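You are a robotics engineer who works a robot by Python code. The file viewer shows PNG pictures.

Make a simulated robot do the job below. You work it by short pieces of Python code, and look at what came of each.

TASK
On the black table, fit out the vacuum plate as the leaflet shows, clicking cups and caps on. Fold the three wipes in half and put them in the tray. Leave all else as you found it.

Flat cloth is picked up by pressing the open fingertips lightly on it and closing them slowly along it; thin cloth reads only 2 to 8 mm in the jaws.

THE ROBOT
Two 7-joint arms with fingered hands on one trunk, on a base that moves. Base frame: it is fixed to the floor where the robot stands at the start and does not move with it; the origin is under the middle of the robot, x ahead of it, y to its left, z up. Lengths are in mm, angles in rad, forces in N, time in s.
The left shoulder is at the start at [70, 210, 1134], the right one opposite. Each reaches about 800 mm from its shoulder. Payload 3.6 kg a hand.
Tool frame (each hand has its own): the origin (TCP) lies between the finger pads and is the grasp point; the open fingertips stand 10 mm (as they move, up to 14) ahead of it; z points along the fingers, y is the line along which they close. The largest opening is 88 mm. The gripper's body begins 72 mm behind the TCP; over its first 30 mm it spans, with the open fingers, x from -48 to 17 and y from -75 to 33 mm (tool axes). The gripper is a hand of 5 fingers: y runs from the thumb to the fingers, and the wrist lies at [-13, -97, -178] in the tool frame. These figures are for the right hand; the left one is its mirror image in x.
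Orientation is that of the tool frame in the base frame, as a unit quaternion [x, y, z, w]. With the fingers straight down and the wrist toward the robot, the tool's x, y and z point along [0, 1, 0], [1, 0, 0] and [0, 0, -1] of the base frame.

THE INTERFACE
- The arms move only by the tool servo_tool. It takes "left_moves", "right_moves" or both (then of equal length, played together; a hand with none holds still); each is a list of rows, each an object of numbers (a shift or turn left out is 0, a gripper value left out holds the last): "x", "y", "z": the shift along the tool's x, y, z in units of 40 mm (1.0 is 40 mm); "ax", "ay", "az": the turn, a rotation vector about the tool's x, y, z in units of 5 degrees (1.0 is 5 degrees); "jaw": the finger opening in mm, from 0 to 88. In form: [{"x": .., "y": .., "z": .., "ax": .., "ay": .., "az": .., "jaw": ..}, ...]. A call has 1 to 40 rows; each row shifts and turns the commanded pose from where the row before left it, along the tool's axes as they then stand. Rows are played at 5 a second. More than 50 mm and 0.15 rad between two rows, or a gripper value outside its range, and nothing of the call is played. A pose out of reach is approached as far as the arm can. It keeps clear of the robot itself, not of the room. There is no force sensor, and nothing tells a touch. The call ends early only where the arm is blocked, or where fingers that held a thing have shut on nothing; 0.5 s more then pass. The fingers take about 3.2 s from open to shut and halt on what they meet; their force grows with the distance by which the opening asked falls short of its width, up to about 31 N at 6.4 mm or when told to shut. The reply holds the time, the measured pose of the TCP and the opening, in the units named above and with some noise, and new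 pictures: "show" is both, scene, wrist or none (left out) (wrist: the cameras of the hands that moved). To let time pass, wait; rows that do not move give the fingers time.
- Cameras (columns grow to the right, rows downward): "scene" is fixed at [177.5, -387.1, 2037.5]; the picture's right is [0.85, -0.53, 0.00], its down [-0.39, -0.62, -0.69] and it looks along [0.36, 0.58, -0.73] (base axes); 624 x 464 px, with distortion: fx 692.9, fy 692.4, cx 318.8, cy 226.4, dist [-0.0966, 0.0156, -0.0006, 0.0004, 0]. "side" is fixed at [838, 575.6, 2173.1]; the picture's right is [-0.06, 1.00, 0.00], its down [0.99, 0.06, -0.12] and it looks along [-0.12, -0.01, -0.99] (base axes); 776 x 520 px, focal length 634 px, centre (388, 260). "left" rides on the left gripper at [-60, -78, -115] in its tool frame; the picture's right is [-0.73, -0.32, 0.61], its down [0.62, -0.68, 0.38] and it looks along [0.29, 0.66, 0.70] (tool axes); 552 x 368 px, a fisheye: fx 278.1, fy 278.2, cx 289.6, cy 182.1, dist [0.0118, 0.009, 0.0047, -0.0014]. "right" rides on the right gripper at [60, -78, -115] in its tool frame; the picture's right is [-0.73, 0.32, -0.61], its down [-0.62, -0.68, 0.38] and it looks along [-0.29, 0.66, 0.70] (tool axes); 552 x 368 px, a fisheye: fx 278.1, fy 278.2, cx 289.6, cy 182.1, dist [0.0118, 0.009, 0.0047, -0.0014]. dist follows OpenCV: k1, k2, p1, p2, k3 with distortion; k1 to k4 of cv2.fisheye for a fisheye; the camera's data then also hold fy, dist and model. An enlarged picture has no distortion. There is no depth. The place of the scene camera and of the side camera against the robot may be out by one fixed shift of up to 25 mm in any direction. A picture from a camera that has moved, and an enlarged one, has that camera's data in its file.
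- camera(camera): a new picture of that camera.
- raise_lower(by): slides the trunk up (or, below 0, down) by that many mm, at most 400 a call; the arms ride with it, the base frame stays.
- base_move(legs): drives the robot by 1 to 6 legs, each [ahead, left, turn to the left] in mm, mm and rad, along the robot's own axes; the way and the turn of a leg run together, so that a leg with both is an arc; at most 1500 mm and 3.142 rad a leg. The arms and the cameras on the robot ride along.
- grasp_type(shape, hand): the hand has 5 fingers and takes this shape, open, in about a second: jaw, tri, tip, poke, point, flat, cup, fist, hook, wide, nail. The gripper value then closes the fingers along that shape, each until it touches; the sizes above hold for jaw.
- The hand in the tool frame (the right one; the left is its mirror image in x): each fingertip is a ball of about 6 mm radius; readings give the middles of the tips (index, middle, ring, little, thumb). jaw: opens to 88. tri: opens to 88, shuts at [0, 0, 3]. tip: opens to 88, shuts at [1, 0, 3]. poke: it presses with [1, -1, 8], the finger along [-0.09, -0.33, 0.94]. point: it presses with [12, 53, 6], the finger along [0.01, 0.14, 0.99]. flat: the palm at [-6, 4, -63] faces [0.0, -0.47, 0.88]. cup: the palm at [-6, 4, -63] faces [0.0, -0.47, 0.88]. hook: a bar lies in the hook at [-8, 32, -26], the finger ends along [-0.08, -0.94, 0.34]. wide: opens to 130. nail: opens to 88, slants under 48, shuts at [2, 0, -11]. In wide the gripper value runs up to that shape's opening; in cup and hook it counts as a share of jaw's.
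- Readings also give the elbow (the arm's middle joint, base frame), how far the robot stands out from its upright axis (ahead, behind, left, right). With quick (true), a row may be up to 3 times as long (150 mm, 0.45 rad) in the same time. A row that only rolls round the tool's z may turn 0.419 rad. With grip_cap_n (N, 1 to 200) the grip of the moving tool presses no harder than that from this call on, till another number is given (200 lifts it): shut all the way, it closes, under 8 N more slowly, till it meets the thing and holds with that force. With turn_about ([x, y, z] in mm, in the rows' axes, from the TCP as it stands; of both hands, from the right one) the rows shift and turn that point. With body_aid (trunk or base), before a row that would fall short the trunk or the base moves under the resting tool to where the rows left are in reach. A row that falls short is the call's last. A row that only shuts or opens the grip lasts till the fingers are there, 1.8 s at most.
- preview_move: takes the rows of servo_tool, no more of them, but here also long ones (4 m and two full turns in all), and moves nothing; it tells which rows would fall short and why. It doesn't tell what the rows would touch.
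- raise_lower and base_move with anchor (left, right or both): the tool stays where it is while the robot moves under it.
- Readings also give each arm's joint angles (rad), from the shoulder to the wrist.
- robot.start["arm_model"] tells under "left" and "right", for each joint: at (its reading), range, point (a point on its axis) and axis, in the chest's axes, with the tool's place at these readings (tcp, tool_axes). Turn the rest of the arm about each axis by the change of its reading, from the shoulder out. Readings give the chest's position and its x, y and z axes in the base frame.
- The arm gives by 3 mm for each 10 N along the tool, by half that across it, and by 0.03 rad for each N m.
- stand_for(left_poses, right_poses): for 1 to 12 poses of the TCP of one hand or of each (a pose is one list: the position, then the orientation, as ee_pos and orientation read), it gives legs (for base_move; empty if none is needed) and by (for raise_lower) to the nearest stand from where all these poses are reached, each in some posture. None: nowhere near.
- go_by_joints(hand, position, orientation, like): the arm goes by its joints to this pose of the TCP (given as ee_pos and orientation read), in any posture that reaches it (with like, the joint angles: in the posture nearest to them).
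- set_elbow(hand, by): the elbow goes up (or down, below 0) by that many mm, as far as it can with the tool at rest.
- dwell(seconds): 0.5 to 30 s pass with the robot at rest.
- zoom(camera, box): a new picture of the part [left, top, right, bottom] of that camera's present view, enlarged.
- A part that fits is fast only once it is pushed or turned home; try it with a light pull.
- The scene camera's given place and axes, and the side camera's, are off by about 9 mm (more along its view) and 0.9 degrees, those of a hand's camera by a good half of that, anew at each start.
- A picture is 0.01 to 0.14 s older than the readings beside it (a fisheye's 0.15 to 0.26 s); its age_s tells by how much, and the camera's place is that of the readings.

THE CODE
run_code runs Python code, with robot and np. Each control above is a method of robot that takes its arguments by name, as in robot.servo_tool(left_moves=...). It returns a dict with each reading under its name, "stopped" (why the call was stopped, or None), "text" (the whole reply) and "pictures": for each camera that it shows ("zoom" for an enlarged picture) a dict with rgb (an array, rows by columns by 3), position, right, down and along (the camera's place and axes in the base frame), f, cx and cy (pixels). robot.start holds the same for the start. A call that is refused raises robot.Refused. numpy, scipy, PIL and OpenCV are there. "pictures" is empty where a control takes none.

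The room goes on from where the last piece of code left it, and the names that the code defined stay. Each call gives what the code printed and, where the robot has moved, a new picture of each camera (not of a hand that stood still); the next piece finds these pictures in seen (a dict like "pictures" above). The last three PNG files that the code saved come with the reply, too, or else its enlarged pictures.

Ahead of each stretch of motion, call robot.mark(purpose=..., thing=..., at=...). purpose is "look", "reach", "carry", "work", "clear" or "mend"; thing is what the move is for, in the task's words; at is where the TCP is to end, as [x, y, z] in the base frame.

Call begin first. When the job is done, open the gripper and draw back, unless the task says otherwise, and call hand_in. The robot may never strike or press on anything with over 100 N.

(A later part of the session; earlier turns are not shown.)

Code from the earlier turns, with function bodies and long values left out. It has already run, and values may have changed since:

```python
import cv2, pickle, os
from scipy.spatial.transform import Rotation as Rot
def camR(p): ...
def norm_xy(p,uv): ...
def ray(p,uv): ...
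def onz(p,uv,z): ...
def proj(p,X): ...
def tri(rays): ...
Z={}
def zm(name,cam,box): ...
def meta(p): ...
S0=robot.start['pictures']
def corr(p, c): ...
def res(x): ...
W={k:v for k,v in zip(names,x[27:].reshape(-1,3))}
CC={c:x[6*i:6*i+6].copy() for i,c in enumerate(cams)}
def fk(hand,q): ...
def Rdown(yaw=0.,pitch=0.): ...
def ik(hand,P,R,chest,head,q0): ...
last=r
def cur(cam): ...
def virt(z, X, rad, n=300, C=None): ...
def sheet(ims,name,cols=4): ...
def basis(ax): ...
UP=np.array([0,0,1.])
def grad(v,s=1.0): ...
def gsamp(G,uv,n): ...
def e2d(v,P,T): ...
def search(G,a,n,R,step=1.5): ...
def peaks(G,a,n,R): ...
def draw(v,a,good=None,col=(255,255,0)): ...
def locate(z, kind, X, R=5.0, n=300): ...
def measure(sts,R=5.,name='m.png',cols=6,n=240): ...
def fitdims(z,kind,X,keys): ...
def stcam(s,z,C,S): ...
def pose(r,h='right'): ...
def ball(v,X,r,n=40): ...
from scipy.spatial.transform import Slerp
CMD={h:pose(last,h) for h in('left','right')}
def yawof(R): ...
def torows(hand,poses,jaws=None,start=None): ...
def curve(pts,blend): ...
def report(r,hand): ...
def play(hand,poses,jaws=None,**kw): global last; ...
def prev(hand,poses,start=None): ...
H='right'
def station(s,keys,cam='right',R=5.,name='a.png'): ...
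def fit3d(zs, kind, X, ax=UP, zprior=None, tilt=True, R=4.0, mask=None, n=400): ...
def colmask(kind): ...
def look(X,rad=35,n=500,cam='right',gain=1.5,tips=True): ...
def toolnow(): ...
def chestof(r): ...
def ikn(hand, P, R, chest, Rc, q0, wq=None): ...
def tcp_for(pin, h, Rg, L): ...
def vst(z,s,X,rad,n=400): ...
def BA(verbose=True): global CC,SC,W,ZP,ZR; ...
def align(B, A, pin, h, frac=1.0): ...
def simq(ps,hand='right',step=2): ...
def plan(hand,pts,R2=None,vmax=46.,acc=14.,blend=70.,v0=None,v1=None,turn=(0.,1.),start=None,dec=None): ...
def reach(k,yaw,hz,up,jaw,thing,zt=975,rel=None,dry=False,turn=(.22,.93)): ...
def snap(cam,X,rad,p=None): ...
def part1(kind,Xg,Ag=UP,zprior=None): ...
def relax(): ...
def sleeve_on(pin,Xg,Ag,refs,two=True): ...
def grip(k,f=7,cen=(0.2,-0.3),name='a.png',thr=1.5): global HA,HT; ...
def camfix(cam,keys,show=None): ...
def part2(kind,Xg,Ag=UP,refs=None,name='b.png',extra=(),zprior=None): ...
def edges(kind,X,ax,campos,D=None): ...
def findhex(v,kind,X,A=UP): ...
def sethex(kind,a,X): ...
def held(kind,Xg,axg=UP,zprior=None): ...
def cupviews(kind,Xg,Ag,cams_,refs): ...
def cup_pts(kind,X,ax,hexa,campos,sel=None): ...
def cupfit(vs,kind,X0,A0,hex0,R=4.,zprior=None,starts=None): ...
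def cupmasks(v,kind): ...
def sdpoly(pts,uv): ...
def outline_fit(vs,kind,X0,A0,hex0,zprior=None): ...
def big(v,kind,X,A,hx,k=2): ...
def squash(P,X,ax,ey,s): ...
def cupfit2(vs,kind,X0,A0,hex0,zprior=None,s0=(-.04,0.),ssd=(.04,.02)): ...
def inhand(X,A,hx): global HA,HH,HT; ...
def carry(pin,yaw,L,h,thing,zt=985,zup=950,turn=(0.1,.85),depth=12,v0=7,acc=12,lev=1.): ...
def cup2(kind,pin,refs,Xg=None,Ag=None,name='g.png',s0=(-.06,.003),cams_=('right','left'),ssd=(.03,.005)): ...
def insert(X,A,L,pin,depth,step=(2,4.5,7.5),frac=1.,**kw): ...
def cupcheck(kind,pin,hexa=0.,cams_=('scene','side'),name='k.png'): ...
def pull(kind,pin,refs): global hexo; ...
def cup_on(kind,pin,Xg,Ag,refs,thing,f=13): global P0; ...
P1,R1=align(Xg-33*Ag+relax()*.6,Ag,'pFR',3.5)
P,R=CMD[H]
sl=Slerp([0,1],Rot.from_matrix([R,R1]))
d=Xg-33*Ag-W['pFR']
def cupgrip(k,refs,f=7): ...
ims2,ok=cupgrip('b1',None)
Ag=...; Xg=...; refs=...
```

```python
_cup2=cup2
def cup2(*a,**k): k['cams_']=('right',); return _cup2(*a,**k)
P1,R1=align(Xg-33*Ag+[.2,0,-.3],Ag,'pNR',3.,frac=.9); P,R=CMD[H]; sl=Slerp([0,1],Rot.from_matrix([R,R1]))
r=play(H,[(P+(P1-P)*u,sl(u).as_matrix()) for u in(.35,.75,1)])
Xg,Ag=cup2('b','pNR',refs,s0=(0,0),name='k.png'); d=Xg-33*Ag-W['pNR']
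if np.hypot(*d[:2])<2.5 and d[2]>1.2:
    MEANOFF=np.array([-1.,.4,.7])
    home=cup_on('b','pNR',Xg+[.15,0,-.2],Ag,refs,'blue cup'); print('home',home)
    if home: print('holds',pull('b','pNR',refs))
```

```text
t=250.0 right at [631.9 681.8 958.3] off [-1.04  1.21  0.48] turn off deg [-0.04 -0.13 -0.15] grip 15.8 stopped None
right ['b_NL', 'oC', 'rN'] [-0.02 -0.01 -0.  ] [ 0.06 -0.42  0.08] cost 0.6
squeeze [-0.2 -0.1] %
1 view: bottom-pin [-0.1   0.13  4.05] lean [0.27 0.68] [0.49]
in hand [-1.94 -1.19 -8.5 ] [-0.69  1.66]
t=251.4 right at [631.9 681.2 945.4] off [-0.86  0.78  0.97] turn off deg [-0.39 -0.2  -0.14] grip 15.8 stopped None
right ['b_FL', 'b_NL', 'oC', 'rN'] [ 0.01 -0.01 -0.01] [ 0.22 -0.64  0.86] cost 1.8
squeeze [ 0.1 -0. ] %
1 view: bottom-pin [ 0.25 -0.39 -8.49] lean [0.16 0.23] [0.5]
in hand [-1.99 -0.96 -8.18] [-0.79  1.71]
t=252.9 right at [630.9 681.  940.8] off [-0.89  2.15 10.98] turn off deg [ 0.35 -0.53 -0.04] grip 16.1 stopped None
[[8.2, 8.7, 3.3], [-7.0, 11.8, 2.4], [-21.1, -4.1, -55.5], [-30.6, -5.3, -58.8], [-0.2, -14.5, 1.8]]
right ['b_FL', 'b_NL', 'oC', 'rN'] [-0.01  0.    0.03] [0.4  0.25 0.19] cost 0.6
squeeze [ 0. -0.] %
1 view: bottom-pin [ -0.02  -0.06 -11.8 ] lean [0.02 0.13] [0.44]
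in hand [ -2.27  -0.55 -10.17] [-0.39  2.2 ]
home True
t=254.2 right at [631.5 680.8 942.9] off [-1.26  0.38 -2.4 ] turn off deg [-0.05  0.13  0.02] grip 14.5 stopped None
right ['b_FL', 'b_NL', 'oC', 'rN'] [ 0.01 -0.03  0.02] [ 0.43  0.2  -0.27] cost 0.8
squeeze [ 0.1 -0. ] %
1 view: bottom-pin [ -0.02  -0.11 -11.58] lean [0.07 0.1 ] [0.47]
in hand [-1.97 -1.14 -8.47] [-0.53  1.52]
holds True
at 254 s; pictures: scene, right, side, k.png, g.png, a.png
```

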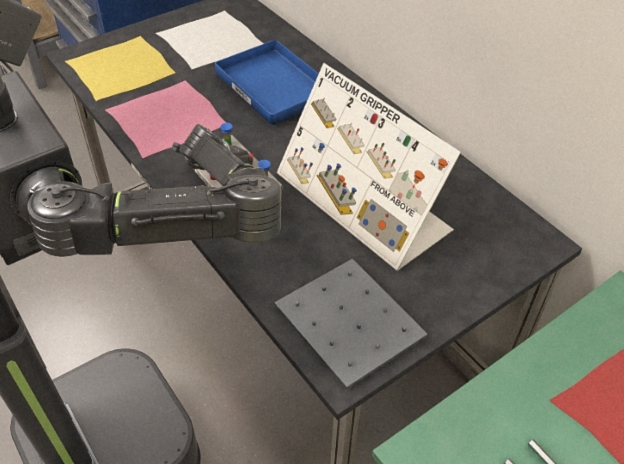

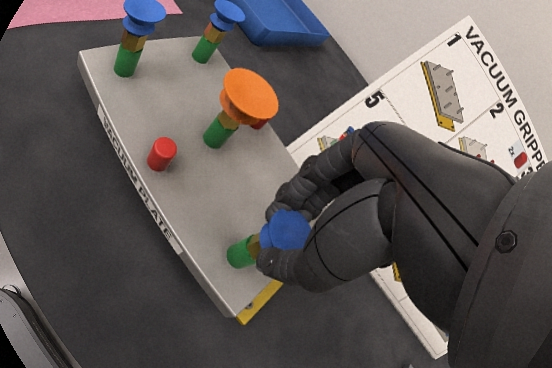

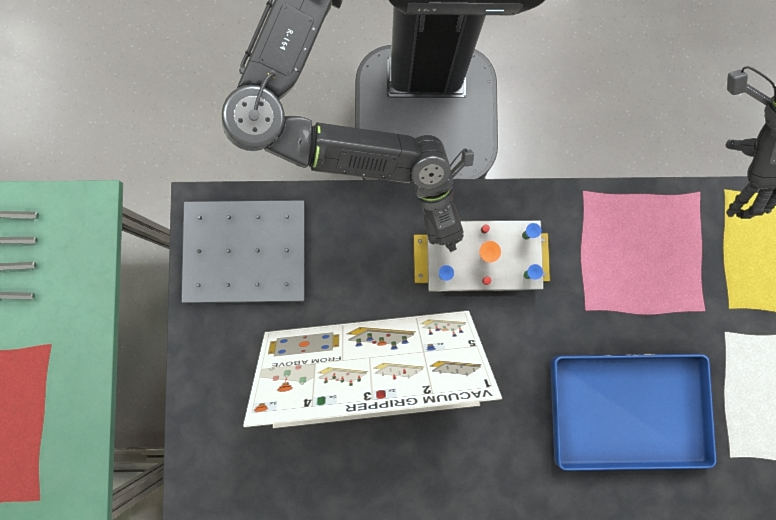

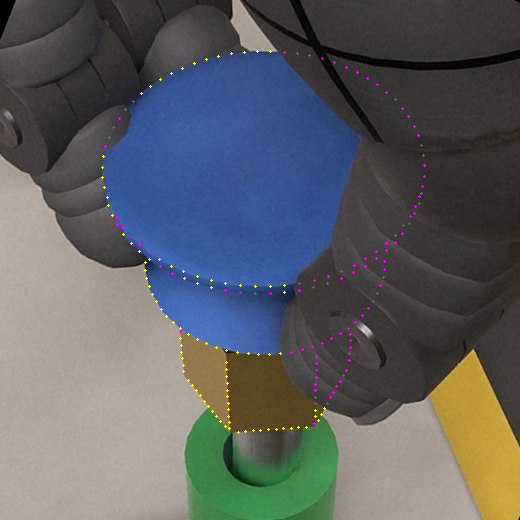

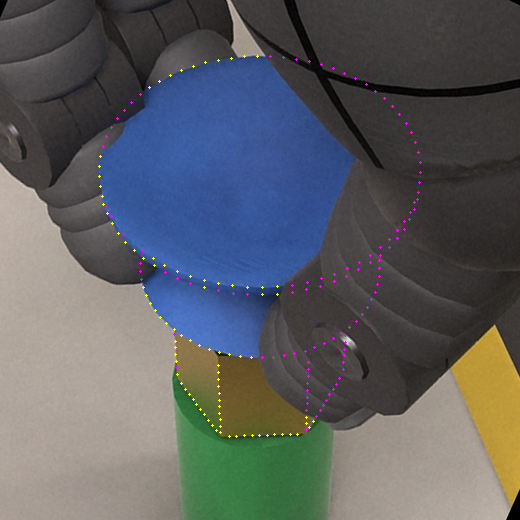

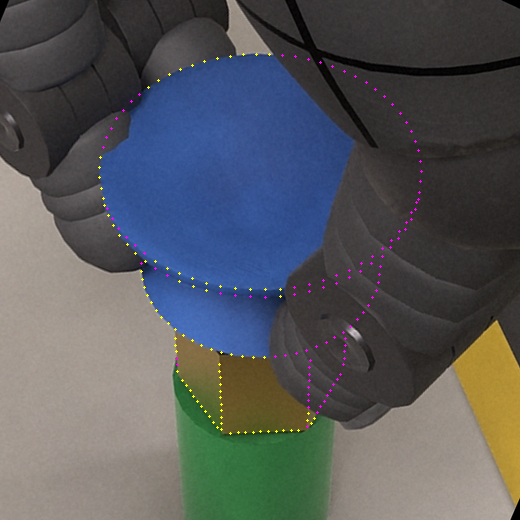

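```python
cup2=_cup2
def ortho(zs,x0,x1,y0,y1,z,res=1.,grid=50):
    # top view: rows go with x (downward), columns with y (to the right), like the side camera
    xs=np.arange(x0,x1,res); ys=np.arange(y0,y1,res); Y,X=np.meshgrid(ys,xs); P=np.c_[X.ravel(),Y.ravel(),np.full(X.size,z)]; out=np.zeros(X.shape+(3,),np.uint8)
    for zz in zs:
        pc=corr(zz,CC[zz['cam']]); uv=proj(pc,P).astype(np.float32).reshape(X.shape+(2,)); h,w=zz['rgb'].shape[:2]
        m=(uv[...,0]>=0)&(uv[...,0]<w-1)&(uv[...,1]>=0)&(uv[...,1]<h-1)&((P-pc['position'])@pc['along']>0).reshape(X.shape)
        out[m]=cv2.remap(zz['rgb'],uv[...,0],uv[...,1],cv2.INTER_LINEAR)[m]
    if grid:
        for x in range(int(np.ceil(x0/grid))*grid,int(x1),grid):
            i=int((x-x0)/res); out[i,:8]=(0,255,0); cv2.putText(out,str(x),(9,i+4),0,.35,(0,255,0),1)
            for y in range(int(np.ceil(y0/grid))*grid,int(y1),grid):
                j=int((y-y0)/res); out[max(i-1,0):i+2,j]=(0,160,0); out[i,max(j-1,0):j+2]=(0,160,0)
        for y in range(int(np.ceil(y0/grid))*grid,int(y1),grid):
            j=int((y-y0)/res); out[:8,j]=(0,255,0); cv2.putText(out,str(y),(j-14,19),0,.35,(0,255,0),1)
    return out
def zc(cam,box):
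    z=robot.zoom(camera=cam,box=[int(b) for b in box])['pictures']['zoom']; z['cam']=cam; return z
for n_,c_ in dict(sd_pink='side',sd_tray='side',sc_wipes='scene').items(): Z[n_]['cam']=c_
Z['sc_y']=zc('scene',[55,25,185,110]); Z['sc_w']=zc('scene',[148,2,275,80]); Z['sc_t']=zc('scene',[205,32,335,130]); Z['sc_p']=zc('scene',[100,72,235,165])
ZT=ZR-10
a=ortho([Z['sc_wipes'],Z['sc_y'],Z['sc_w'],Z['sc_t']],420,1160,850,1700,ZT); b=ortho([Z['sd_pink'],Z['sd_tray']],420,1160,850,1700,ZT)
sheet([a,b],'o.png'); sheet([Z['sc_y']['rgb'],Z['sc_w']['rgb'],Z['sc_t']['rgb']],'p.png')
```

```text
at 254 s; pictures: o.png, p.png
```

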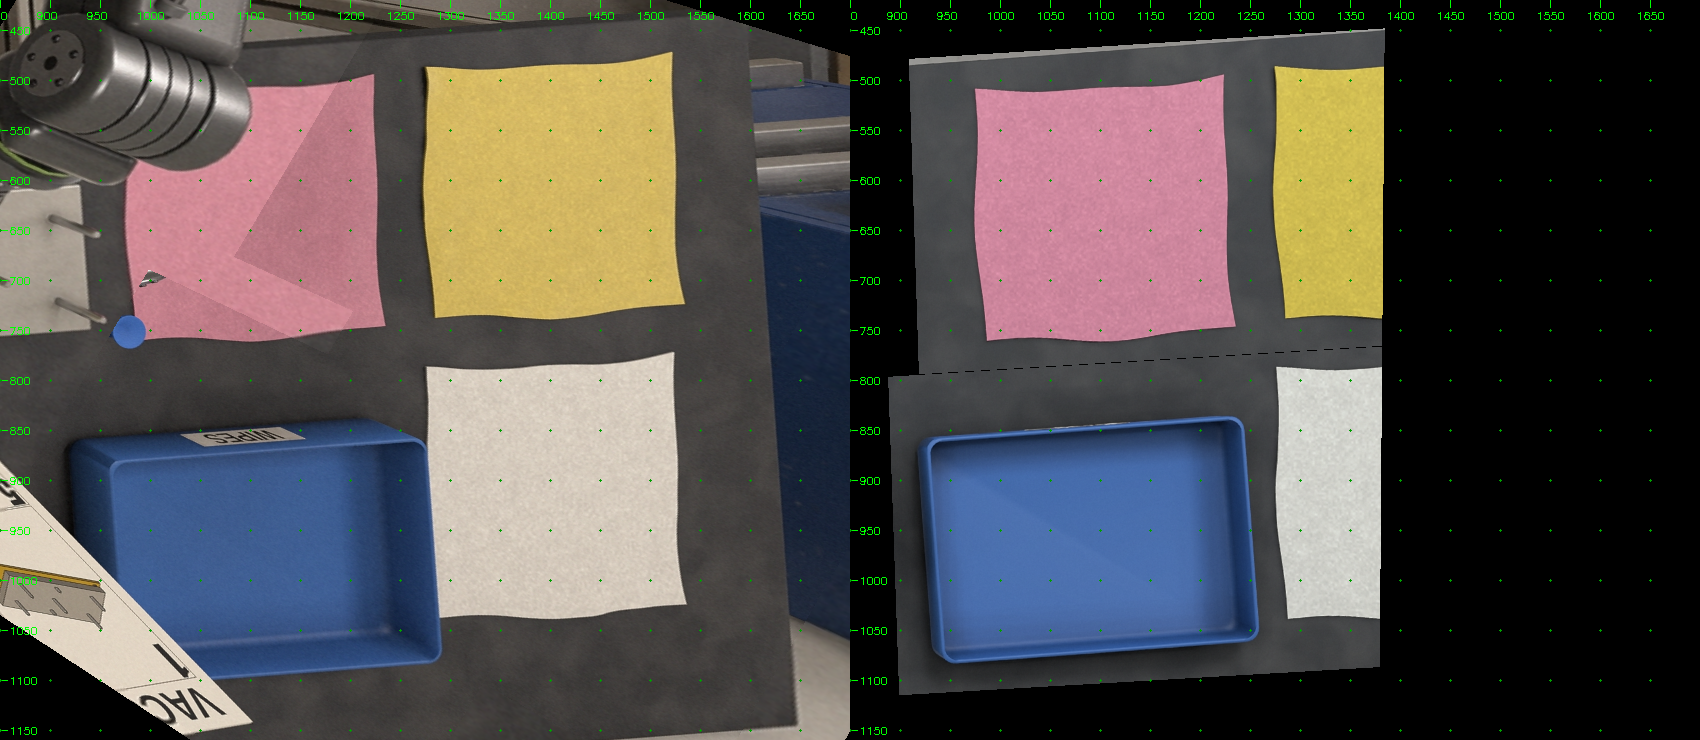

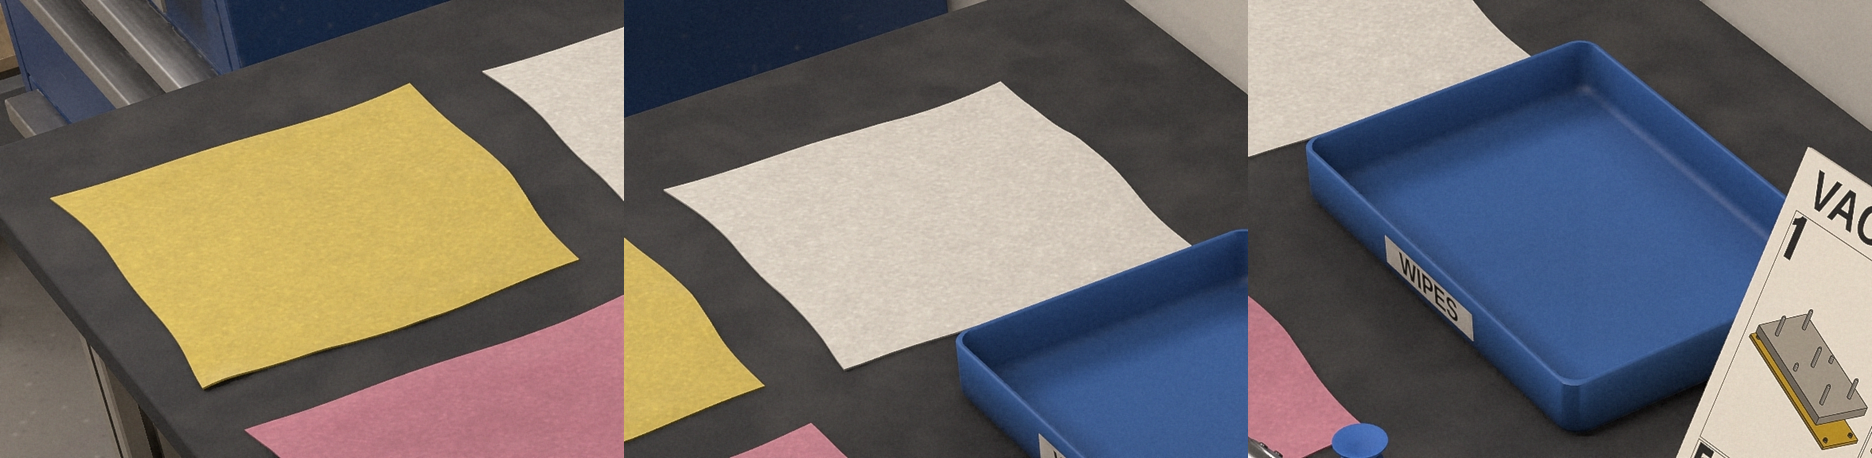

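```python
Z['sd_p2']=zc('side',[570,175,776,325])
sdp=corr(Z['sd_p2'],CC['side']); scp=corr(Z['sc_p'],CC['scene']); scy=corr(Z['sc_y'],CC['scene']); sct=corr(Z['sc_t'],CC['scene']); sdt=corr(Z['sd_tray'],CC['side'])
for n_,uv,g in(('yellow near right',(203,387),(487,1276)),('yellow far right',(578,259),(737,1285)),('pink near left',(245,430),(494,1223))):
    X,e=tri([ray(scy,uv),ray(sdp,proj(sdp,[*g,ZT])[0])]); print(n_,X,np.round(e,1))
for n_,uv,g in(('rim near left',(1311-1248,146),(841,1238)),('rim near right',(1571-1248,381),(862,933)),('rim far left',(1580-1248,44),(1054,1252))):
    X,e=tri([ray(sct,uv),ray(sdt,proj(sdt,[*g,ZT])[0])]); print(n_,X,np.round(e,1))
sheet([zc('scene',[0,0,200,260])['rgb'],zc('scene',[60,150,380,464])['rgb'],cur('left')['rgb']],'p.png')
def Rh(yaw,pitch): return Rdown(yaw,-pitch)
print(Rh(0,.5)[:,2])
qL=np.array([1.6,.5,1.85,1.9,2.2,-1.1,1.9]); qR=np.array([1.6,.5,-1.85,1.9,-2.2,1.1,-1.9])
def pair(c,z,yaw=.06,pitch=0.,toe=.15,half=95):
    e=np.array([-np.sin(yaw),np.cos(yaw),0]); c=np.r_[c[:2],z]
    return {'right':(c-half*e,Rh(yaw+toe,pitch)),'left':(c+half*e,Rh(yaw-toe,pitch))}
T={'pink':((629,1103),851,0),'pink up':((640,1103),1020,.1),'yellow':((607,1402),851,0),'yel up':((620,1402),1020,.1),'white':((907,1403),851,0),'wh up':((907,1403),1020,.2),'tray hang':((1050,1085),975,.55),'tray low':((890,1073),860,.55)}
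def standtest(xb,yb,zc_,hd,keys):
    Rc=Rot.from_euler('z',hd).as_matrix(); ch=np.array([xb+5,yb,zc_]); s=f'{xb,yb,zc_,hd}: '
    for k in keys:
        c,z,p=T[k]; pp=pair(np.array(c,float),z,pitch=p); s+=k+' '
        for h,q0 in(('right',qR),('left',qL)):
            q,e,m=ikn(h,*pp[h],ch,Rc,q0); s+=f'[{e:.0f} {m:.2f} {abs(q[5]):.1f} {q[3]:.1f}]'
        s+='; '
    print(s)
for xb in(240,290,330):
    for zc_ in(1150,1220): standtest(xb,1210,zc_,.06,T)
```

```text
yellow near right [ 487.04 1275.96  843.82] [0. 0.]
yellow far right [ 736.99 1285.21  843.38] [0. 0.]
pink near left [ 494.01 1223.13  843.34] [0.1 0.1]
rim near left [ 841.3  1219.74  878.44] [0.8 0.8]
rim near right [861.94 921.68 881.94] [1.1 1.1]
rim far left [1047.12 1234.22  879.02] [1. 1.]
[ 0.48  0.   -0.88]
(240, 1210, 1150, 0.06): pink [0 0.04 1.1 2.5][226 0.00 1.4 2.0]; pink up [17 0.00 1.2 2.5][222 0.00 1.4 2.5]; yellow [0 0.26 1.2 2.1][0 0.00 1.2 2.4]; yel up [0 0.34 1.1 2.2][10 0.00 0.8 2.5]; white [0 0.32 0.9 0.7][0 0.09 0.7 1.2]; wh up [0 0.38 1.0 1.1][0 0.31 1.1 1.5]; tray hang [0 0.40 0.1 0.8][13 0.05 0.4 0.2]; tray low [0 0.10 0.6 1.6][0 0.39 1.0 1.3]; 
(240, 1210, 1220, 0.06): pink [0 0.03 1.1 2.3][214 0.00 1.4 1.7]; pink up [18 0.00 1.1 2.5][227 0.00 1.4 2.4]; yellow [0 0.19 1.2 1.9][0 0.00 1.3 2.3]; yel up [0 0.31 1.1 2.2][52 0.00 0.4 2.5]; white [0 0.18 0.7 0.4][0 0.14 0.6 1.0]; wh up [0 0.46 1.0 1.1][0 0.33 1.1 1.5]; tray hang [0 0.51 0.0 0.7][25 0.03 0.3 0.2]; tray low [0 0.06 0.4 1.5][0 0.35 0.8 1.1]; 
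(290, 1210, 1150, 0.06): pink [27 0.00 1.0 2.5][232 0.00 1.4 2.3]; pink up [51 0.00 1.3 2.5][221 0.00 1.4 2.5]; yellow [0 0.15 1.2 2.2][20 0.00 0.7 2.5]; yel up [0 0.24 1.1 2.3][81 0.00 0.4 2.5]; white [0 0.44 1.0 1.1][0 0.03 0.7 1.5]; wh up [0 0.34 1.1 1.4][0 0.30 1.1 1.7]; tray hang [0 0.34 0.4 1.2][0 0.31 0.8 0.9]; tray low [0 0.06 0.6 1.9][0 0.34 1.1 1.6]; 
(290, 1210, 1220, 0.06): pink [2 0.00 1.3 2.5][225 0.00 1.4 1.9]; pink up [55 0.00 1.1 2.5][224 0.00 1.4 2.5]; yellow [0 0.09 1.3 2.0][6 0.00 1.4 2.4]; yel up [0 0.22 1.1 2.3][48 0.00 0.3 2.5]; white [0 0.39 0.9 1.0][0 0.06 0.7 1.3]; wh up [0 0.35 1.1 1.4][0 0.32 1.1 1.7]; tray hang [0 0.30 0.4 1.1][0 0.28 0.7 0.7]; tray low [0 0.01 0.5 1.7][0 0.42 0.9 1.4]; 
(330, 1210, 1150, 0.06): pink [54 0.00 0.9 2.5][232 0.00 1.4 2.5]; pink up [77 0.00 1.3 2.5][225 0.00 1.4 2.5]; yellow [0 0.05 1.3 2.2][38 0.00 0.5 2.5]; yel up [0 0.18 1.1 2.3][99 0.00 0.3 2.5]; white [0 0.35 1.1 1.3][0 0.00 0.8 1.7]; wh up [0 0.34 1.1 1.6][0 0.29 1.1 1.9]; tray hang [0 0.28 0.6 1.5][0 0.35 1.0 1.2]; tray low [0 0.04 0.7 2.0][0 0.33 1.1 1.7]; 
(330, 1210, 1220, 0.06): pink [9 0.00 1.2 2.5][234 0.00 1.4 2.0]; pink up [83 0.00 1.0 2.5][227 0.00 1.4 2.5]; yellow [0 0.02 1.4 2.1][23 0.00 1.4 2.5]; yel up [0 0.13 1.2 2.3][65 0.00 0.2 2.5]; white [0 0.45 1.0 1.2][0 0.02 0.8 1.5]; wh up [0 0.34 1.1 1.6][0 0.31 1.1 1.9]; tray hang [0 0.22 0.6 1.4][0 0.34 0.8 1.1]; tray low [0 0.00 0.5 1.8][0 0.40 1.0 1.5];
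at 254 s; pictures: p.png
```

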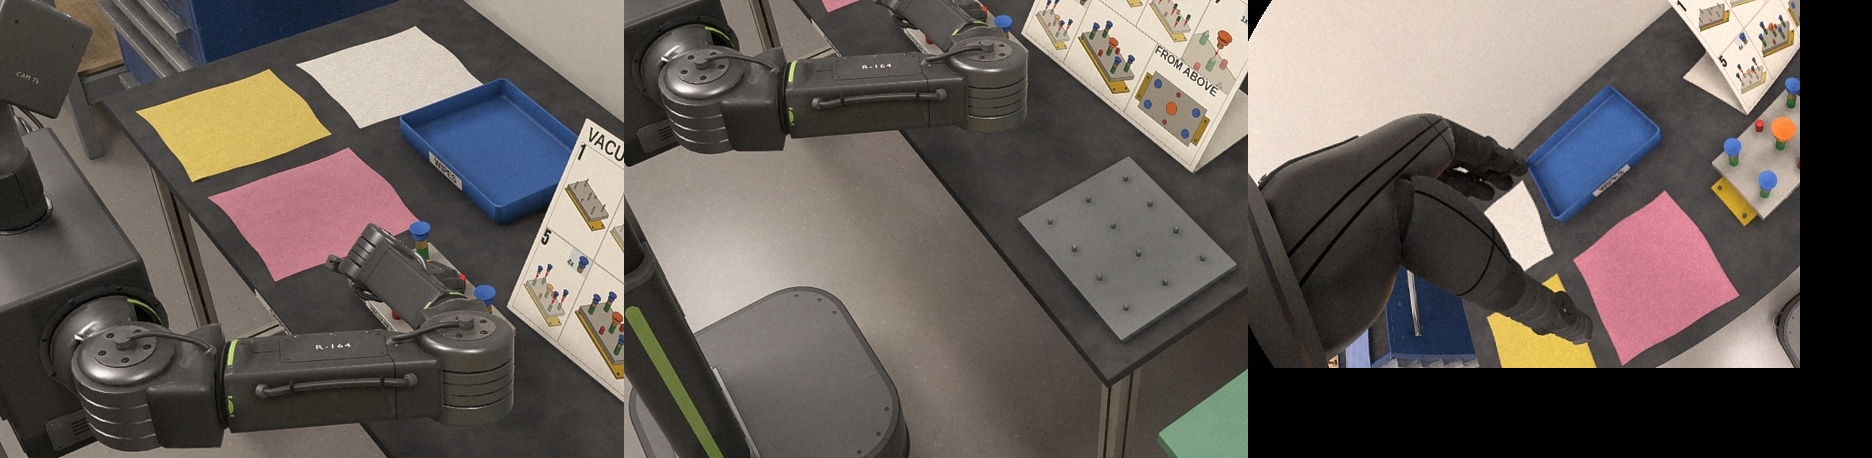

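```python
def ikbest(h,P,R,ch,Rc):
    best=None; sg=np.array([1,1,1,1,1,1,1.]) if h=='right' else np.array([1,1,-1,1,-1,-1,-1.])
    for s in([1.6,.5,-1.85,1.9,-2.2,1.1,-1.9],[1.4,.8,-1.7,2.1,-2.3,1.1,-1.3],[.9,.9,-1.2,2.,-2.3,1.2,-1.5],[1.9,.4,-2.1,1.9,-2.1,1.1,-1.]):
        q,e,m=ikn(h,P,R,ch,Rc,np.array(s)*sg); sc=m-e*.1
        if best is None or sc>best[0]: best=(sc,q,e,m)
    return best[1:]
def standtest(xb,yb,zc_,hd,keys,toe=.15):
    Rc=Rot.from_euler('z',hd).as_matrix(); ch=np.array([xb+5,yb,zc_]); print((xb,yb,zc_,hd,toe))
    for k in keys:
        c,z,p=T[k]; pp=pair(np.array(c,float),z,pitch=p,toe=toe); s='   '+k.ljust(10)
        for h in('right','left'):
            q,e,m=ikbest(h,*pp[h],ch,Rc); s+=f' e{e:.0f} m{m:.2f} {q} el{(Rc@fk(h,q)[2][3]+ch).round()}'
        print(s)
T['tray hang']=((1055,1085),965,.55); T['tray low']=((945,1077),862,.25)
print(Rot.from_quat(last['left_orientation']).as_matrix(), chestof(last)[1]@fk('left',np.array(last['left_joint angles']))[0]+chestof(last)[0])
for xb,zc_,toe in((245,1200,.15),(245,1200,.35),(265,1220,.35)): standtest(xb,1085,zc_,.06,['pink','pink up','tray hang','tray low'],toe)
standtest(170,1378,1220,.06,['yellow','yel up'],.3); standtest(300,1365,1220,.06,['white','wh up'],.3)
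```

```text
[[-0.06  1.   -0.  ]
 [ 1.    0.06 -0.  ]
 [-0.   -0.   -1.  ]] [ 580.41 1055.41 1269.96]
(245, 1085, 1200, 0.06, 0.15)
   pink       e0 m0.07 [ 1.58  0.62 -2.3   2.33 -2.79  1.25 -1.15] el[ 602.  734. 1183.] e0 m0.14 [ 1.53  0.62 -2.24  2.32  0.36 -1.27  1.95] el[ 557. 1472. 1173.]
   pink up    e10 m0.00 [ 2.18  0.66 -2.22  2.51 -2.27  1.16 -1.25] el[ 560.  722. 1332.] e8 m0.00 [ 2.22  0.59 -2.27  2.51  0.87 -1.13  1.97] el[ 519. 1462. 1349.]
   tray hang  e0 m0.22 [ 1.31  0.29 -1.49  0.71 -2.64  0.32 -2.16] el[ 625.  835. 1125.] e0 m0.34 [ 1.14 -0.06 -0.66  0.51  0.07 -0.42  0.53] el[ 593. 1279. 1093.]
   tray low   e0 m0.29 [ 1.39  0.48 -1.92  1.19 -2.57  0.53 -1.81] el[ 614.  776. 1139.] e0 m0.52 [ 0.82  0.12 -0.77  1.08  0.16 -0.87  0.58] el[ 542. 1329. 1007.]
(245, 1085, 1200, 0.06, 0.35)
   pink       e0 m0.04 [ 1.31  0.83 -1.99  2.33 -2.82  1.16 -1.62] el[ 558.  683. 1130.] e0 m0.19 [ 1.13  0.84 -1.8   2.32  0.32 -1.21  1.4 ] el[ 493. 1519. 1099.]
   pink up    e9 m0.00 [ 1.91  0.88 -1.97  2.51 -2.29  1.16 -1.66] el[ 549.  671. 1261.] e7 m0.00 [ 2.12  0.76 -2.19  2.51  0.82 -1.04  1.66] el[ 504. 1504. 1312.]
   tray hang  e0 m0.35 [ 1.5   0.22 -2.21  0.55 -2.51 -0.1  -1.69] el[ 634.  851. 1161.] e0 m0.35 [ 1.18 -0.05 -0.55  0.39  0.77 -0.34 -0.31] el[ 598. 1283. 1107.]
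   tray low   e0 m0.54 [ 1.4   0.51 -1.94  1.13 -2.32  0.32 -2.18] el[ 612.  770. 1141.] e0 m0.55 [ 0.82  0.15 -0.73  1.06  0.41 -0.78  0.25] el[ 542. 1339. 1008.]
(265, 1085, 1220, 0.06, 0.35)
   pink       e7 m0.00 [ 1.15  0.84 -1.89  2.32 -2.86  1.2  -1.68] el[ 563.  680. 1119.] e0 m0.16 [ 0.85  0.86 -1.61  2.33  0.21 -1.26  1.29] el[ 478. 1521. 1074.]
   pink up    e22 m0.00 [ 1.74  0.88 -1.87  2.51 -2.32  1.23 -1.69] el[ 578.  673. 1249.] e21 m0.00 [ 2.15  0.68 -2.29  2.51  0.78 -1.    1.76] el[ 535. 1487. 1343.]
   tray hang  e0 m0.43 [ 1.4   0.36 -1.84  0.76 -2.44  0.05 -2.13] el[ 645.  813. 1161.] e0 m0.42 [ 1.02  0.02 -0.58  0.67  0.55 -0.41 -0.06] el[ 599. 1306. 1081.]
   tray low   e0 m0.42 [ 1.15  0.57 -1.56  1.21 -2.45  0.46 -2.37] el[ 608.  752. 1109.] e0 m0.58 [ 0.74  0.18 -0.72  1.14  0.36 -0.78  0.28] el[ 545. 1346. 1011.]
(170, 1378, 1220, 0.06, 0.3)
   yellow     e0 m0.10 [ 1.29  0.76 -1.94  2.12 -2.76  1.06 -1.66] el[ 494.  993. 1142.] e0 m0.25 [ 0.91  0.8  -1.51  2.11  0.36 -1.17  1.2 ] el[ 404. 1801. 1077.]
   yel up     e0 m0.16 [ 1.9   0.81 -2.06  2.35 -2.38  1.08 -1.61] el[ 489.  980. 1281.] e0 m0.16 [ 1.79  0.83 -1.94  2.35  0.76 -1.14  1.47] el[ 440. 1812. 1260.]
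(300, 1365, 1220, 0.06, 0.3)
   white      e0 m0.56 [ 1.4   0.49 -1.94  1.41 -2.3   0.68 -2.05] el[ 669. 1054. 1161.] e0 m0.34 [ 0.75  0.41 -0.9   1.42  0.53 -1.08  0.47] el[ 565. 1693. 1022.]
   wh up      e0 m0.54 [ 1.64  0.68 -1.81  1.77 -2.32  0.86 -2.  ] el[ 651. 1002. 1231.] e0 m0.31 [ 1.2   0.68 -1.22  1.78  0.72 -1.11  0.83] el[ 591. 1763. 1137.]
at 254 s; pictures: none, as the robot has not moved
```

```python
zl=zc('left',[40,240,260,368]); zs_=zc('scene',[0,0,170,125]); zs0=Z['sc_wipes']
pl=cur('left'); pl['cam']='left'
v=virt(zl,np.array([600,1750,700.]),600,700); v2=virt(pl,np.array([500,1750,700.]),900,700)
sheet([zl['rgb'],v['rgb'],zs_['rgb']],'p.png')
scn=corr(S0['scene'],CC['scene'])
print('leaflet top left',tri([ray(scn,(323,64)),ray(corr(S0['side'],CC['side']),(502,401))]))
print('shelf foot',onz(scn,(43,87),0),'table foot',onz(scn,(118,237),0))
```

```text
leaflet top left (array([ 927.89,  772.79, 1100.12]), [2.377912038002352, 2.377912038002176])
shelf foot [ 526.13 2719.85   -0.  ] table foot [ 489.49 1558.73    0.  ]
at 254 s; pictures: none, as the robot has not moved
```

```python
sheet([zl['rgb'],cv2.resize(v['rgb'],(600,600)),zs_['rgb']],'p.png'); print(meta(zl))
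```

```text
{'position': array([ 508.6,  993.4, 1382.8]), 'right': array([-0.28, -0.74, -0.61]), 'down': array([-0.71,  0.58, -0.38]), 'along': array([ 0.64,  0.32, -0.7 ]), 'f': 391.4, 'cx': 594.1, 'cy': 13.1, 'age_s': 0.259, 'rgb': (552, 552, 3), 'cam': 'left'}
at 254 s; pictures: p.png
```

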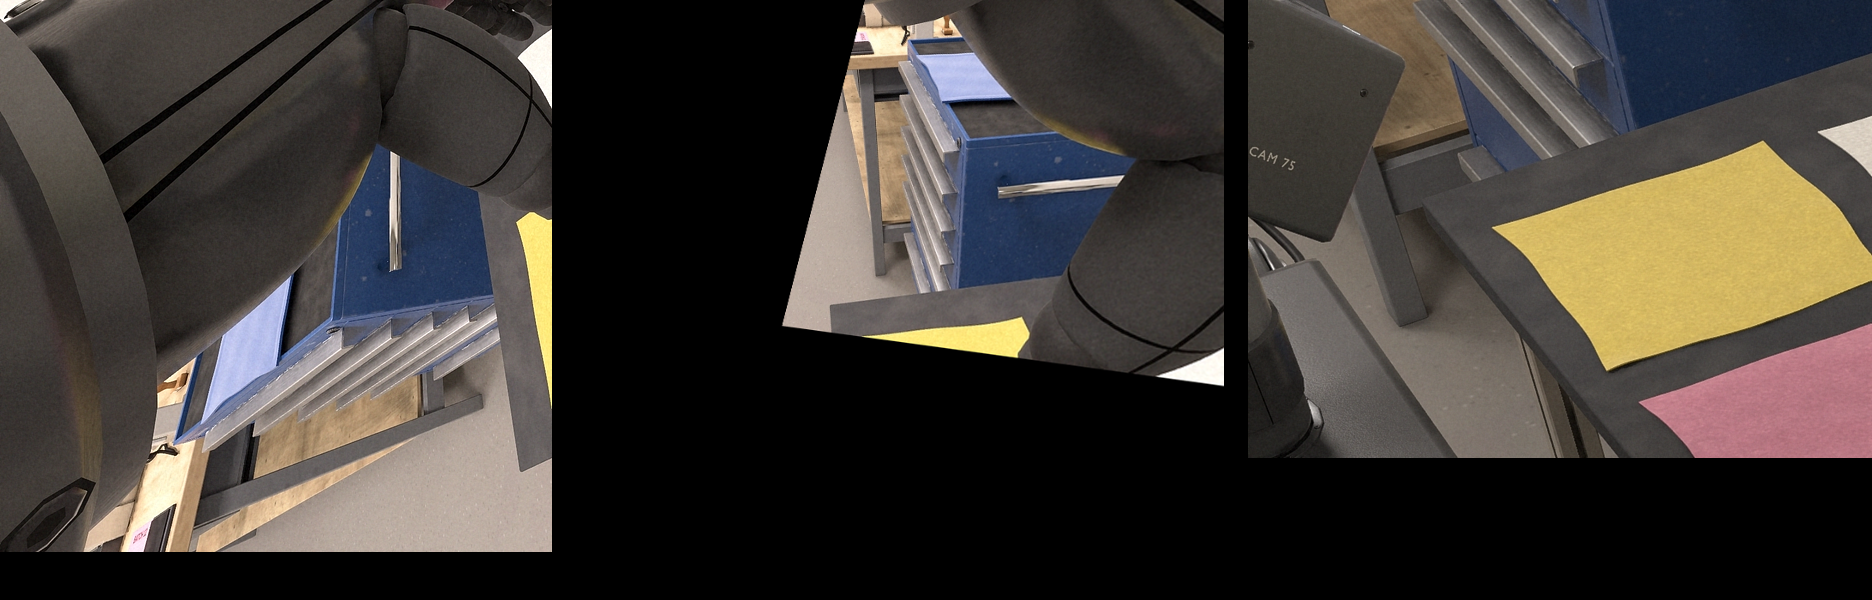

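```python
o1,d1=ray(corr(zs_,CC['scene']),(381,130)); o2,d2=ray(corr(zl,CC['left']),(334,320))
s=np.linalg.solve(np.c_[d1[:2],-d2[:2]],(o2-o1)[:2]); print('cabinet near top corner',o2+s[1]*d2)
```

```text
cabinet near top corner [ 747.71 2137.2   847.21]
at 254 s; pictures: none, as the robot has not moved
```

```python
T['tray low2']=((900,1074),864,.25)
for yb,zc_,toe in((1170,1180,.3),(1190,1150,.3),(1170,1220,.3)): standtest(290,yb,zc_,.06,['white','wh up','tray hang','tray low','tray low2'],toe)
for zc_ in(1180,1220): standtest(160,1076,zc_,.06,['pink','pink up'],.3); standtest(140,1376,zc_,.06,['yellow','yel up'],.3)
```

```text
(290, 1170, 1180, 0.06, 0.3)
   white      e0 m0.34 [ 1.21 -0.06 -1.48  0.91 -2.4   0.97 -2.28] el[ 658. 1028. 1077.] e0 m0.35 [ 0.71  0.67 -0.57  1.32  0.88 -1.07 -0.04] el[ 521. 1571. 1006.]
   wh up      e0 m0.42 [ 1.89  0.01 -2.06  1.31 -2.    0.79 -1.8 ] el[ 669. 1002. 1263.] e0 m0.33 [ 0.96  0.92 -0.71  1.61  1.07 -1.09  0.18] el[ 513. 1626. 1085.]
   tray hang  e0 m0.40 [ 1.47  0.67 -1.8   1.1  -2.47  0.15 -2.14] el[ 641.  811. 1148.] e0 m0.35 [ 1.01 -0.05 -0.7   0.89  0.11 -0.62  0.48] el[ 621. 1364. 1036.]
   tray low   e0 m0.49 [ 1.13  0.85 -1.46  1.46 -2.37  0.52 -2.46] el[ 592.  765. 1088.] e0 m0.43 [ 0.8   0.09 -0.89  1.27  0.18 -0.98  0.61] el[ 583. 1402.  981.]
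   tray low2  e0 m0.35 [ 1.04  0.96 -1.39  1.68 -2.52  0.6  -2.33] el[ 562.  738. 1084.] e0 m0.33 [ 0.77  0.2  -1.01  1.5   0.16 -1.09  0.77] el[ 572. 1432.  973.]
(290, 1190, 1150, 0.06, 0.3)
   white      e0 m0.43 [ 1.42  0.03 -1.76  1.06 -2.16  0.91 -2.13] el[ 676. 1021. 1099.] e0 m0.34 [ 0.81  0.73 -0.73  1.41  0.93 -1.08  0.1 ] el[ 528. 1605. 1001.]
   wh up      e0 m0.49 [ 1.94  0.09 -2.02  1.38 -1.96  0.82 -1.85] el[ 666.  999. 1250.] e0 m0.32 [ 1.13  0.94 -0.86  1.64  1.11 -1.1   0.28] el[ 522. 1649. 1083.]
   tray hang  e0 m0.53 [ 1.62  0.7  -1.99  1.13 -2.33  0.1  -2.14] el[ 638.  822. 1152.] e0 m0.34 [ 1.09 -0.06 -0.81  0.89  0.15 -0.68  0.57] el[ 632. 1381. 1028.]
   tray low   e0 m0.54 [ 1.52  0.88 -1.96  1.5  -2.32  0.38 -2.22] el[ 602.  776. 1129.] e0 m0.36 [ 0.87  0.06 -0.93  1.28  0.21 -1.05  0.66] el[ 597. 1414.  967.]
   tray low2  e0 m0.47 [ 1.08  1.03 -1.37  1.72 -2.39  0.61 -2.43] el[ 553.  745. 1070.] e0 m0.30 [ 1.03  0.24 -1.29  1.51  0.31 -1.11  1.02] el[ 612. 1464. 1001.]
(290, 1170, 1220, 0.06, 0.3)
   white      e0 m0.29 [ 1.16 -0.11 -1.53  0.79 -2.41  0.86 -2.29] el[ 648. 1042. 1102.] e0 m0.41 [ 0.65  0.6  -0.51  1.24  0.83 -1.01 -0.12] el[ 518. 1554. 1027.]
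   wh up      e0 m0.45 [ 1.6   0.08 -1.77  1.3  -2.29  0.96 -1.9 ] el[ 682.  985. 1224.] e0 m0.34 [ 0.8   0.85 -0.57  1.6   0.98 -1.08  0.12] el[ 507. 1613. 1089.]
   tray hang  e0 m0.35 [ 1.33  0.64 -1.66  1.02 -2.51  0.12 -2.21] el[ 639.  819. 1154.] e0 m0.34 [ 0.99 -0.06 -0.75  0.8   0.07 -0.51  0.55] el[ 618. 1360. 1070.]
   tray low   e0 m0.40 [ 1.11  0.8  -1.54  1.37 -2.46  0.42 -2.36] el[ 597.  775. 1118.] e0 m0.45 [ 0.74  0.05 -0.86  1.17  0.12 -0.87  0.59] el[ 572. 1390. 1008.]
   tray low2  e0 m0.31 [ 0.78  0.88 -1.13  1.6  -2.55  0.59 -2.49] el[ 549.  753. 1077.] e0 m0.42 [ 0.65  0.13 -0.91  1.41  0.06 -0.99  0.68] el[ 550. 1412.  988.]
(160, 1076, 1180, 0.06, 0.3)
   pink       e0 m0.28 [ 1.45  0.74 -1.96  2.08 -2.59  1.02 -1.71] el[ 497.  696. 1139.] e0 m0.27 [ 1.12  0.79 -1.58  2.09  0.53 -1.15  1.19] el[ 420. 1499. 1078.]
   pink up    e0 m0.27 [ 1.92  0.81 -1.93  2.25 -2.19  1.07 -1.79] el[ 477.  678. 1249.] e0 m0.27 [ 1.82  0.83 -1.83  2.25  0.94 -1.13  1.31] el[ 428. 1510. 1230.]
(140, 1376, 1180, 0.06, 0.3)
   yellow     e0 m0.27 [ 1.44  0.75 -1.96  2.09 -2.59  1.02 -1.71] el[ 475.  995. 1138.] e0 m0.27 [ 1.13  0.79 -1.6   2.09  0.53 -1.15  1.21] el[ 401. 1799. 1080.]
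   yel up     e0 m0.26 [ 1.92  0.82 -1.93  2.25 -2.19  1.07 -1.79] el[ 456.  977. 1248.] e0 m0.27 [ 1.82  0.83 -1.83  2.25  0.94 -1.13  1.32] el[ 409. 1809. 1231.]
(160, 1076, 1220, 0.06, 0.3)
   pink       e0 m0.17 [ 1.32  0.72 -1.94  2.01 -2.69  0.99 -1.7 ] el[ 493.  701. 1149.] e0 m0.27 [ 0.85  0.75 -1.37  2.01  0.42 -1.14  1.06] el[ 394. 1489. 1065.]
   pink up    e0 m0.27 [ 1.79  0.81 -1.94  2.24 -2.34  1.07 -1.74] el[ 484.  679. 1260.] e0 m0.27 [ 1.67  0.83 -1.8   2.24  0.79 -1.13  1.33] el[ 433. 1510. 1236.]
(140, 1376, 1220, 0.06, 0.3)
   yellow     e0 m0.17 [ 1.32  0.73 -1.94  2.01 -2.69  0.99 -1.7 ] el[ 472. 1000. 1148.] e0 m0.27 [ 0.86  0.75 -1.39  2.01  0.42 -1.14  1.07] el[ 375. 1789. 1066.]
   yel up     e0 m0.27 [ 1.79  0.82 -1.93  2.24 -2.34  1.07 -1.75] el[ 463.  978. 1260.] e0 m0.27 [ 1.67  0.83 -1.8   2.24  0.79 -1.13  1.34] el[ 414. 1809. 1237.]
at 254 s; pictures: none, as the robot has not moved
```

```python
P=CMD[H][0]
robot.mark(purpose='clear',thing='blue cup',at=[P[0],P[1],1035])
ps=plan(H,[[P[0],P[1],1035]],Rdown(.25),v0=8,acc=12,turn=(.35,1))
r=play(H,[CMD[H]]+ps,[44.]+[None]*3+[70.]*(len(ps)-3))
r=robot.grasp_type(shape='jaw',hand='right'); print(r['right_fingertips'])
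def drive(x,y,hd=None):
    global last
    x0,y0,h0=last['robot x, y, heading']; dh=0. if hd is None else hd-h0; hm=h0+dh/2
    d=np.array([x-x0,y-y0]); leg=[float(d@[np.cos(hm),np.sin(hm)]),float(d@[-np.sin(hm),np.cos(hm)]),float(dh)]
    r=robot.base_move(legs=[leg]); last=r; print('leg',np.round(leg,3),'->',r['robot x, y, heading'],r['stopped'])
    for h in CMD: CMD[h]=pose(r,h)
    return r
last=r
robot.mark(purpose='reach',thing='pink wipe',at=[634,1008,851])
r=drive(155,1076)
r=robot.raise_lower(by=-40); last=r
for h in CMD: CMD[h]=pose(r,h)
print(r['text'])
W['b_NR']=W['pNR']+[0,0,21.2]; ims=[]
for k in('rF','rN','oC','b_FL','b_NL','b_FR','b_NR'):
    zs=[snap(c,W[k]-[0,0,12],34) for c in('scene','side')]
    X,A,im,q=fit3d(zs,k[0],W[k],R=1.,n=280); print(k,X-W[k],np.degrees(A[:2]),q); ims+=im[:1]
sheet(ims,'k.png',7)
```

```text
t=257.1 right at [ 631.1  681.  1035.5] off [-1.66  0.58  0.5 ] turn off deg [ 0.09 -0.07 -0.03] grip 70.0 stopped None
[[5.1, 49.0, 2.1], [-8.8, 48.9, 3.5], [-23.4, 42.8, 1.8], [-35.8, 38.3, -12.2], [0.9, -49.8, 0.9]]
leg [ 34.66 409.09   0.  ] -> [158.7, 1068.0, 0.06] None
clock: 262.3
left_ee_pos: [590.4, 1461.0, 1228.5]
left_orientation: [0.685, 0.729, -0.001, 0.001]
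left_grip_width: 87.8
left_shape: jaw
left_fingertips: [[-4.9, 49.3, 1.9], [8.8, 50.8, 3.0], [22.8, 50.5, -0.3], [35.2, 46.8, -15.5], [0.6, -50.3, 0.7]]
left_joint angles: [-0.021, 1.998, 0.464, 1.874, 1.827, -1.243, 0.494]
left_elbow: [225.0, 1557.0, 1321.0]
right_ee_pos: [641.7, 1085.7, 996.3]
right_orientation: [0.61, 0.792, 0.0, 0.0]
right_grip_width: 83.2
right_shape: jaw
right_fingertips: [[5.1, 49.0, 2.1], [-8.8, 48.9, 3.5], [-22.9, 50.2, -0.4], [-36.1, 47.8, -16.3], [0.9, -49.8, 0.9]]
right_joint angles: [1.801, 0.48, -1.843, 2.053, -2.131, 1.241, -1.609]
right_elbow: [526.0, 763.0, 1240.0]
trunk travel left (down, up): [-719.0, 221.0]
robot x, y, heading: [158.8, 1068.0, 0.06]
stands out: [550.0, 270.0, 560.0, 390.0]
chest position: [159.7, 1068.6, 1182.7]
chest axes: [[0.998, 0.0634, -0.0022], [-0.0634, 0.998, -0.0011], [0.0022, 0.0012, 1.0]]
rF [ 0.1   0.14 -0.12] [ 0.01 -0.18] [0.94, 0.77]
rN [ 0.04  0.18 -0.06] [-0.04 -0.12] [0.96, 0.93]
oC [ 0.07  0.1  -0.01] [ 0.11 -0.37] [0.8, 0.69]
b_FL [ 0.09  0.13 -0.07] [-0.04 -0.24] [1.0, 0.76]
b_NL [0.07 0.1  0.05] [-0.02 -0.  ] [0.98, 0.75]
b_FR [0.01 0.1  0.06] [-0.14 -0.06] [0.9, 0.69]
b_NR [0.03 0.07 0.14] [-0.03 -0.02] [0.9, 0.69]
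at 262 s; pictures: scene, right, left, side, k.png
```

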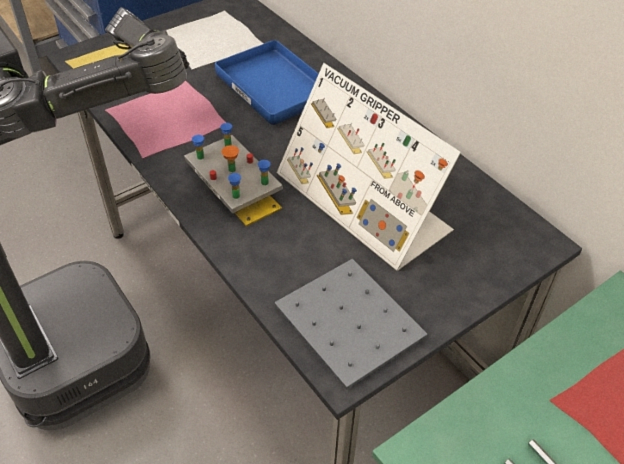

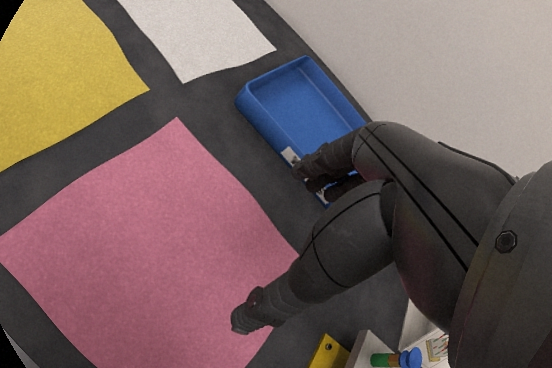

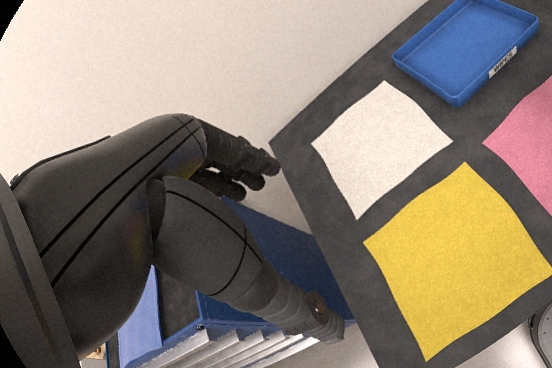

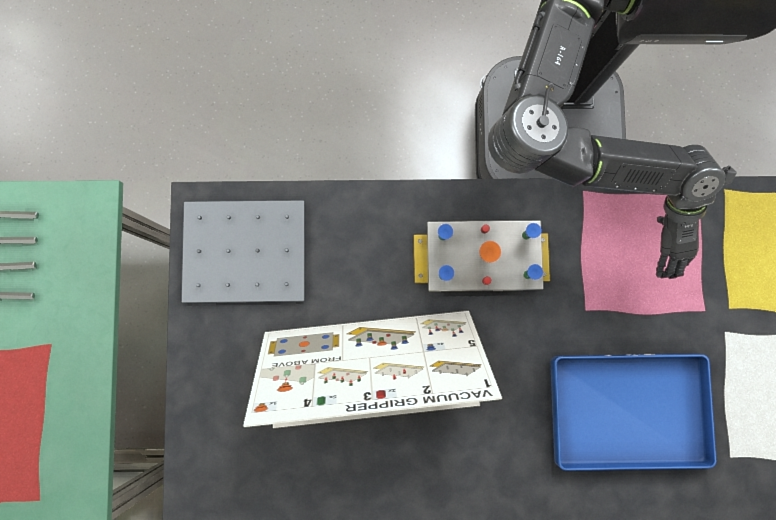

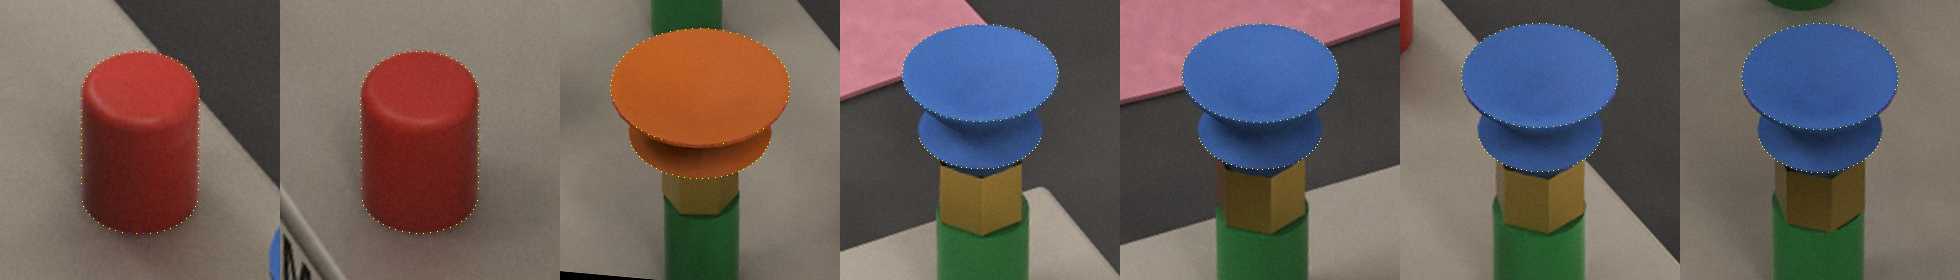

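```python
def cam(c):
    p=cur(c); p['cam']=c; return p
zr_=zc('right',[130,90,230,170]); zl_=zc('left',[430,120,510,200])
a=ortho([cam('right'),zr_],440,1100,900,1560,ZT,1.2); b=ortho([cam('left'),zl_],440,1100,900,1560,ZT,1.2); c=ortho([Z['sd_pink'],Z['sd_tray']],440,1100,900,1560,ZT,1.2)
sheet([a,b,c],'o.png')
WIPE={'pink':np.array([(509,975),(494,1223),(746,1235),(760,987.)]),'yellow':np.array([(487,1276),(472,1522),(724,1534),(737,1285.)]),'white':np.array([(787,1277),(773,1524),(1024,1536),(1038,1287.)])}
def both_rows(pr,pl,jaws=None):
    return dict(right_moves=torows('right',pr,jaws),left_moves=torows('left',pl,jaws))
def play2(pr,pl,jaws=None,**kw):
    global last
    r=robot.servo_tool(**both_rows(pr,pl,jaws),**kw); last=r; CMD['right']=pr[-1]; CMD['left']=pl[-1]; report(r,'right'); report(r,'left')
    if r['stopped']: print(r['text'])
    return r
def resample(h,pts,R2,u,blend=50,turn=(0,.85)):
    P,R=CMD[h]; out,s=curve([P]+list(pts),blend); sl=Slerp([0,1],Rot.from_matrix([R,R2])); w=np.clip((u-turn[0])/(turn[1]-turn[0]),0,1); w=.6*w+.4*w*w*(3-2*w)
    return [(np.array([np.interp(a*s[-1],s,out[:,j]) for j in range(3)]),sl(b).as_matrix()) for a,b in zip(u,w)]
def plan2(ptsd,Rd,blend=50,turn=(0,.85),**kw):
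    ps={h:plan(h,ptsd[h],Rd[h],blend=blend,turn=turn,**kw) for h in ptsd}; n=max(len(p) for p in ps.values()); h=max(ps,key=lambda h:len(ps[h]))
    P=np.array([CMD[h][0]]+[p for p,_ in ps[h]]); u=np.cumsum(np.linalg.norm(np.diff(P,axis=0),axis=1)); u/=u[-1]
    return [resample(k,ptsd[k],Rd[k],u,blend,turn) for k in('right','left')]
def simq2(pr,pl):
    print(robot.preview_move(**both_rows(pr,pl))['text'].split('\n')[0]); simq(pr,'right'); simq(pl,'left')
TOE=.2
cP=np.array([629.5,1104]); pp=pair(cP,862,yaw=.058,toe=TOE)
pr,pl=plan2({h:[pp[h][0]+[0,0,60],pp[h][0]] for h in pp},{h:pp[h][1] for h in pp},dec=8,v1=5)
print(len(pr)); simq2(pr,pl); print(np.c_[[p for p,_ in pr],[p for p,_ in pl]].round())
```

```text
14
left hand would fall short: row 11, 12, 13, 14 (row 11: joint 1, 2 at its end (1 is at the shoulder); short by 13.0 mm and 0.0 rad; another posture of the arm reaches the last pose; with body_aid the robot looks for a place from which the rows are in reach)
worst miss 0.0 least margin 0.31 least wrist bend 0.99 end [ 1.69  0.59 -2.22  2.08 -2.55  0.99 -1.4 ]
worst miss 32.6 least margin 0.0 least wrist bend 0.7 end [-1.15  2.57  0.6   2.14  0.52 -0.7   1.95]
[[ 641. 1082.  993.  592. 1452. 1218.]
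 [ 641. 1075.  986.  594. 1434. 1197.]
 [ 640. 1065.  976.  597. 1407. 1165.]
 [ 639. 1053.  965.  601. 1377. 1131.]
 [ 638. 1042.  953.  605. 1348. 1096.]
 [ 637. 1031.  941.  609. 1318. 1061.]
 [ 636. 1022.  928.  613. 1288. 1027.]
 [ 635. 1015.  914.  616. 1259.  992.]
 [ 635. 1010.  899.  620. 1230.  958.]
 [ 635. 1009.  886.  623. 1209.  928.]
 [ 635. 1009.  876.  624. 1200.  901.]
 [ 635. 1009.  868.  624. 1199.  880.]
 [ 635. 1009.  864.  624. 1199.  867.]
 [ 635. 1009.  862.  624. 1199.  862.]]
at 262 s; pictures: scene, side, o.png
```

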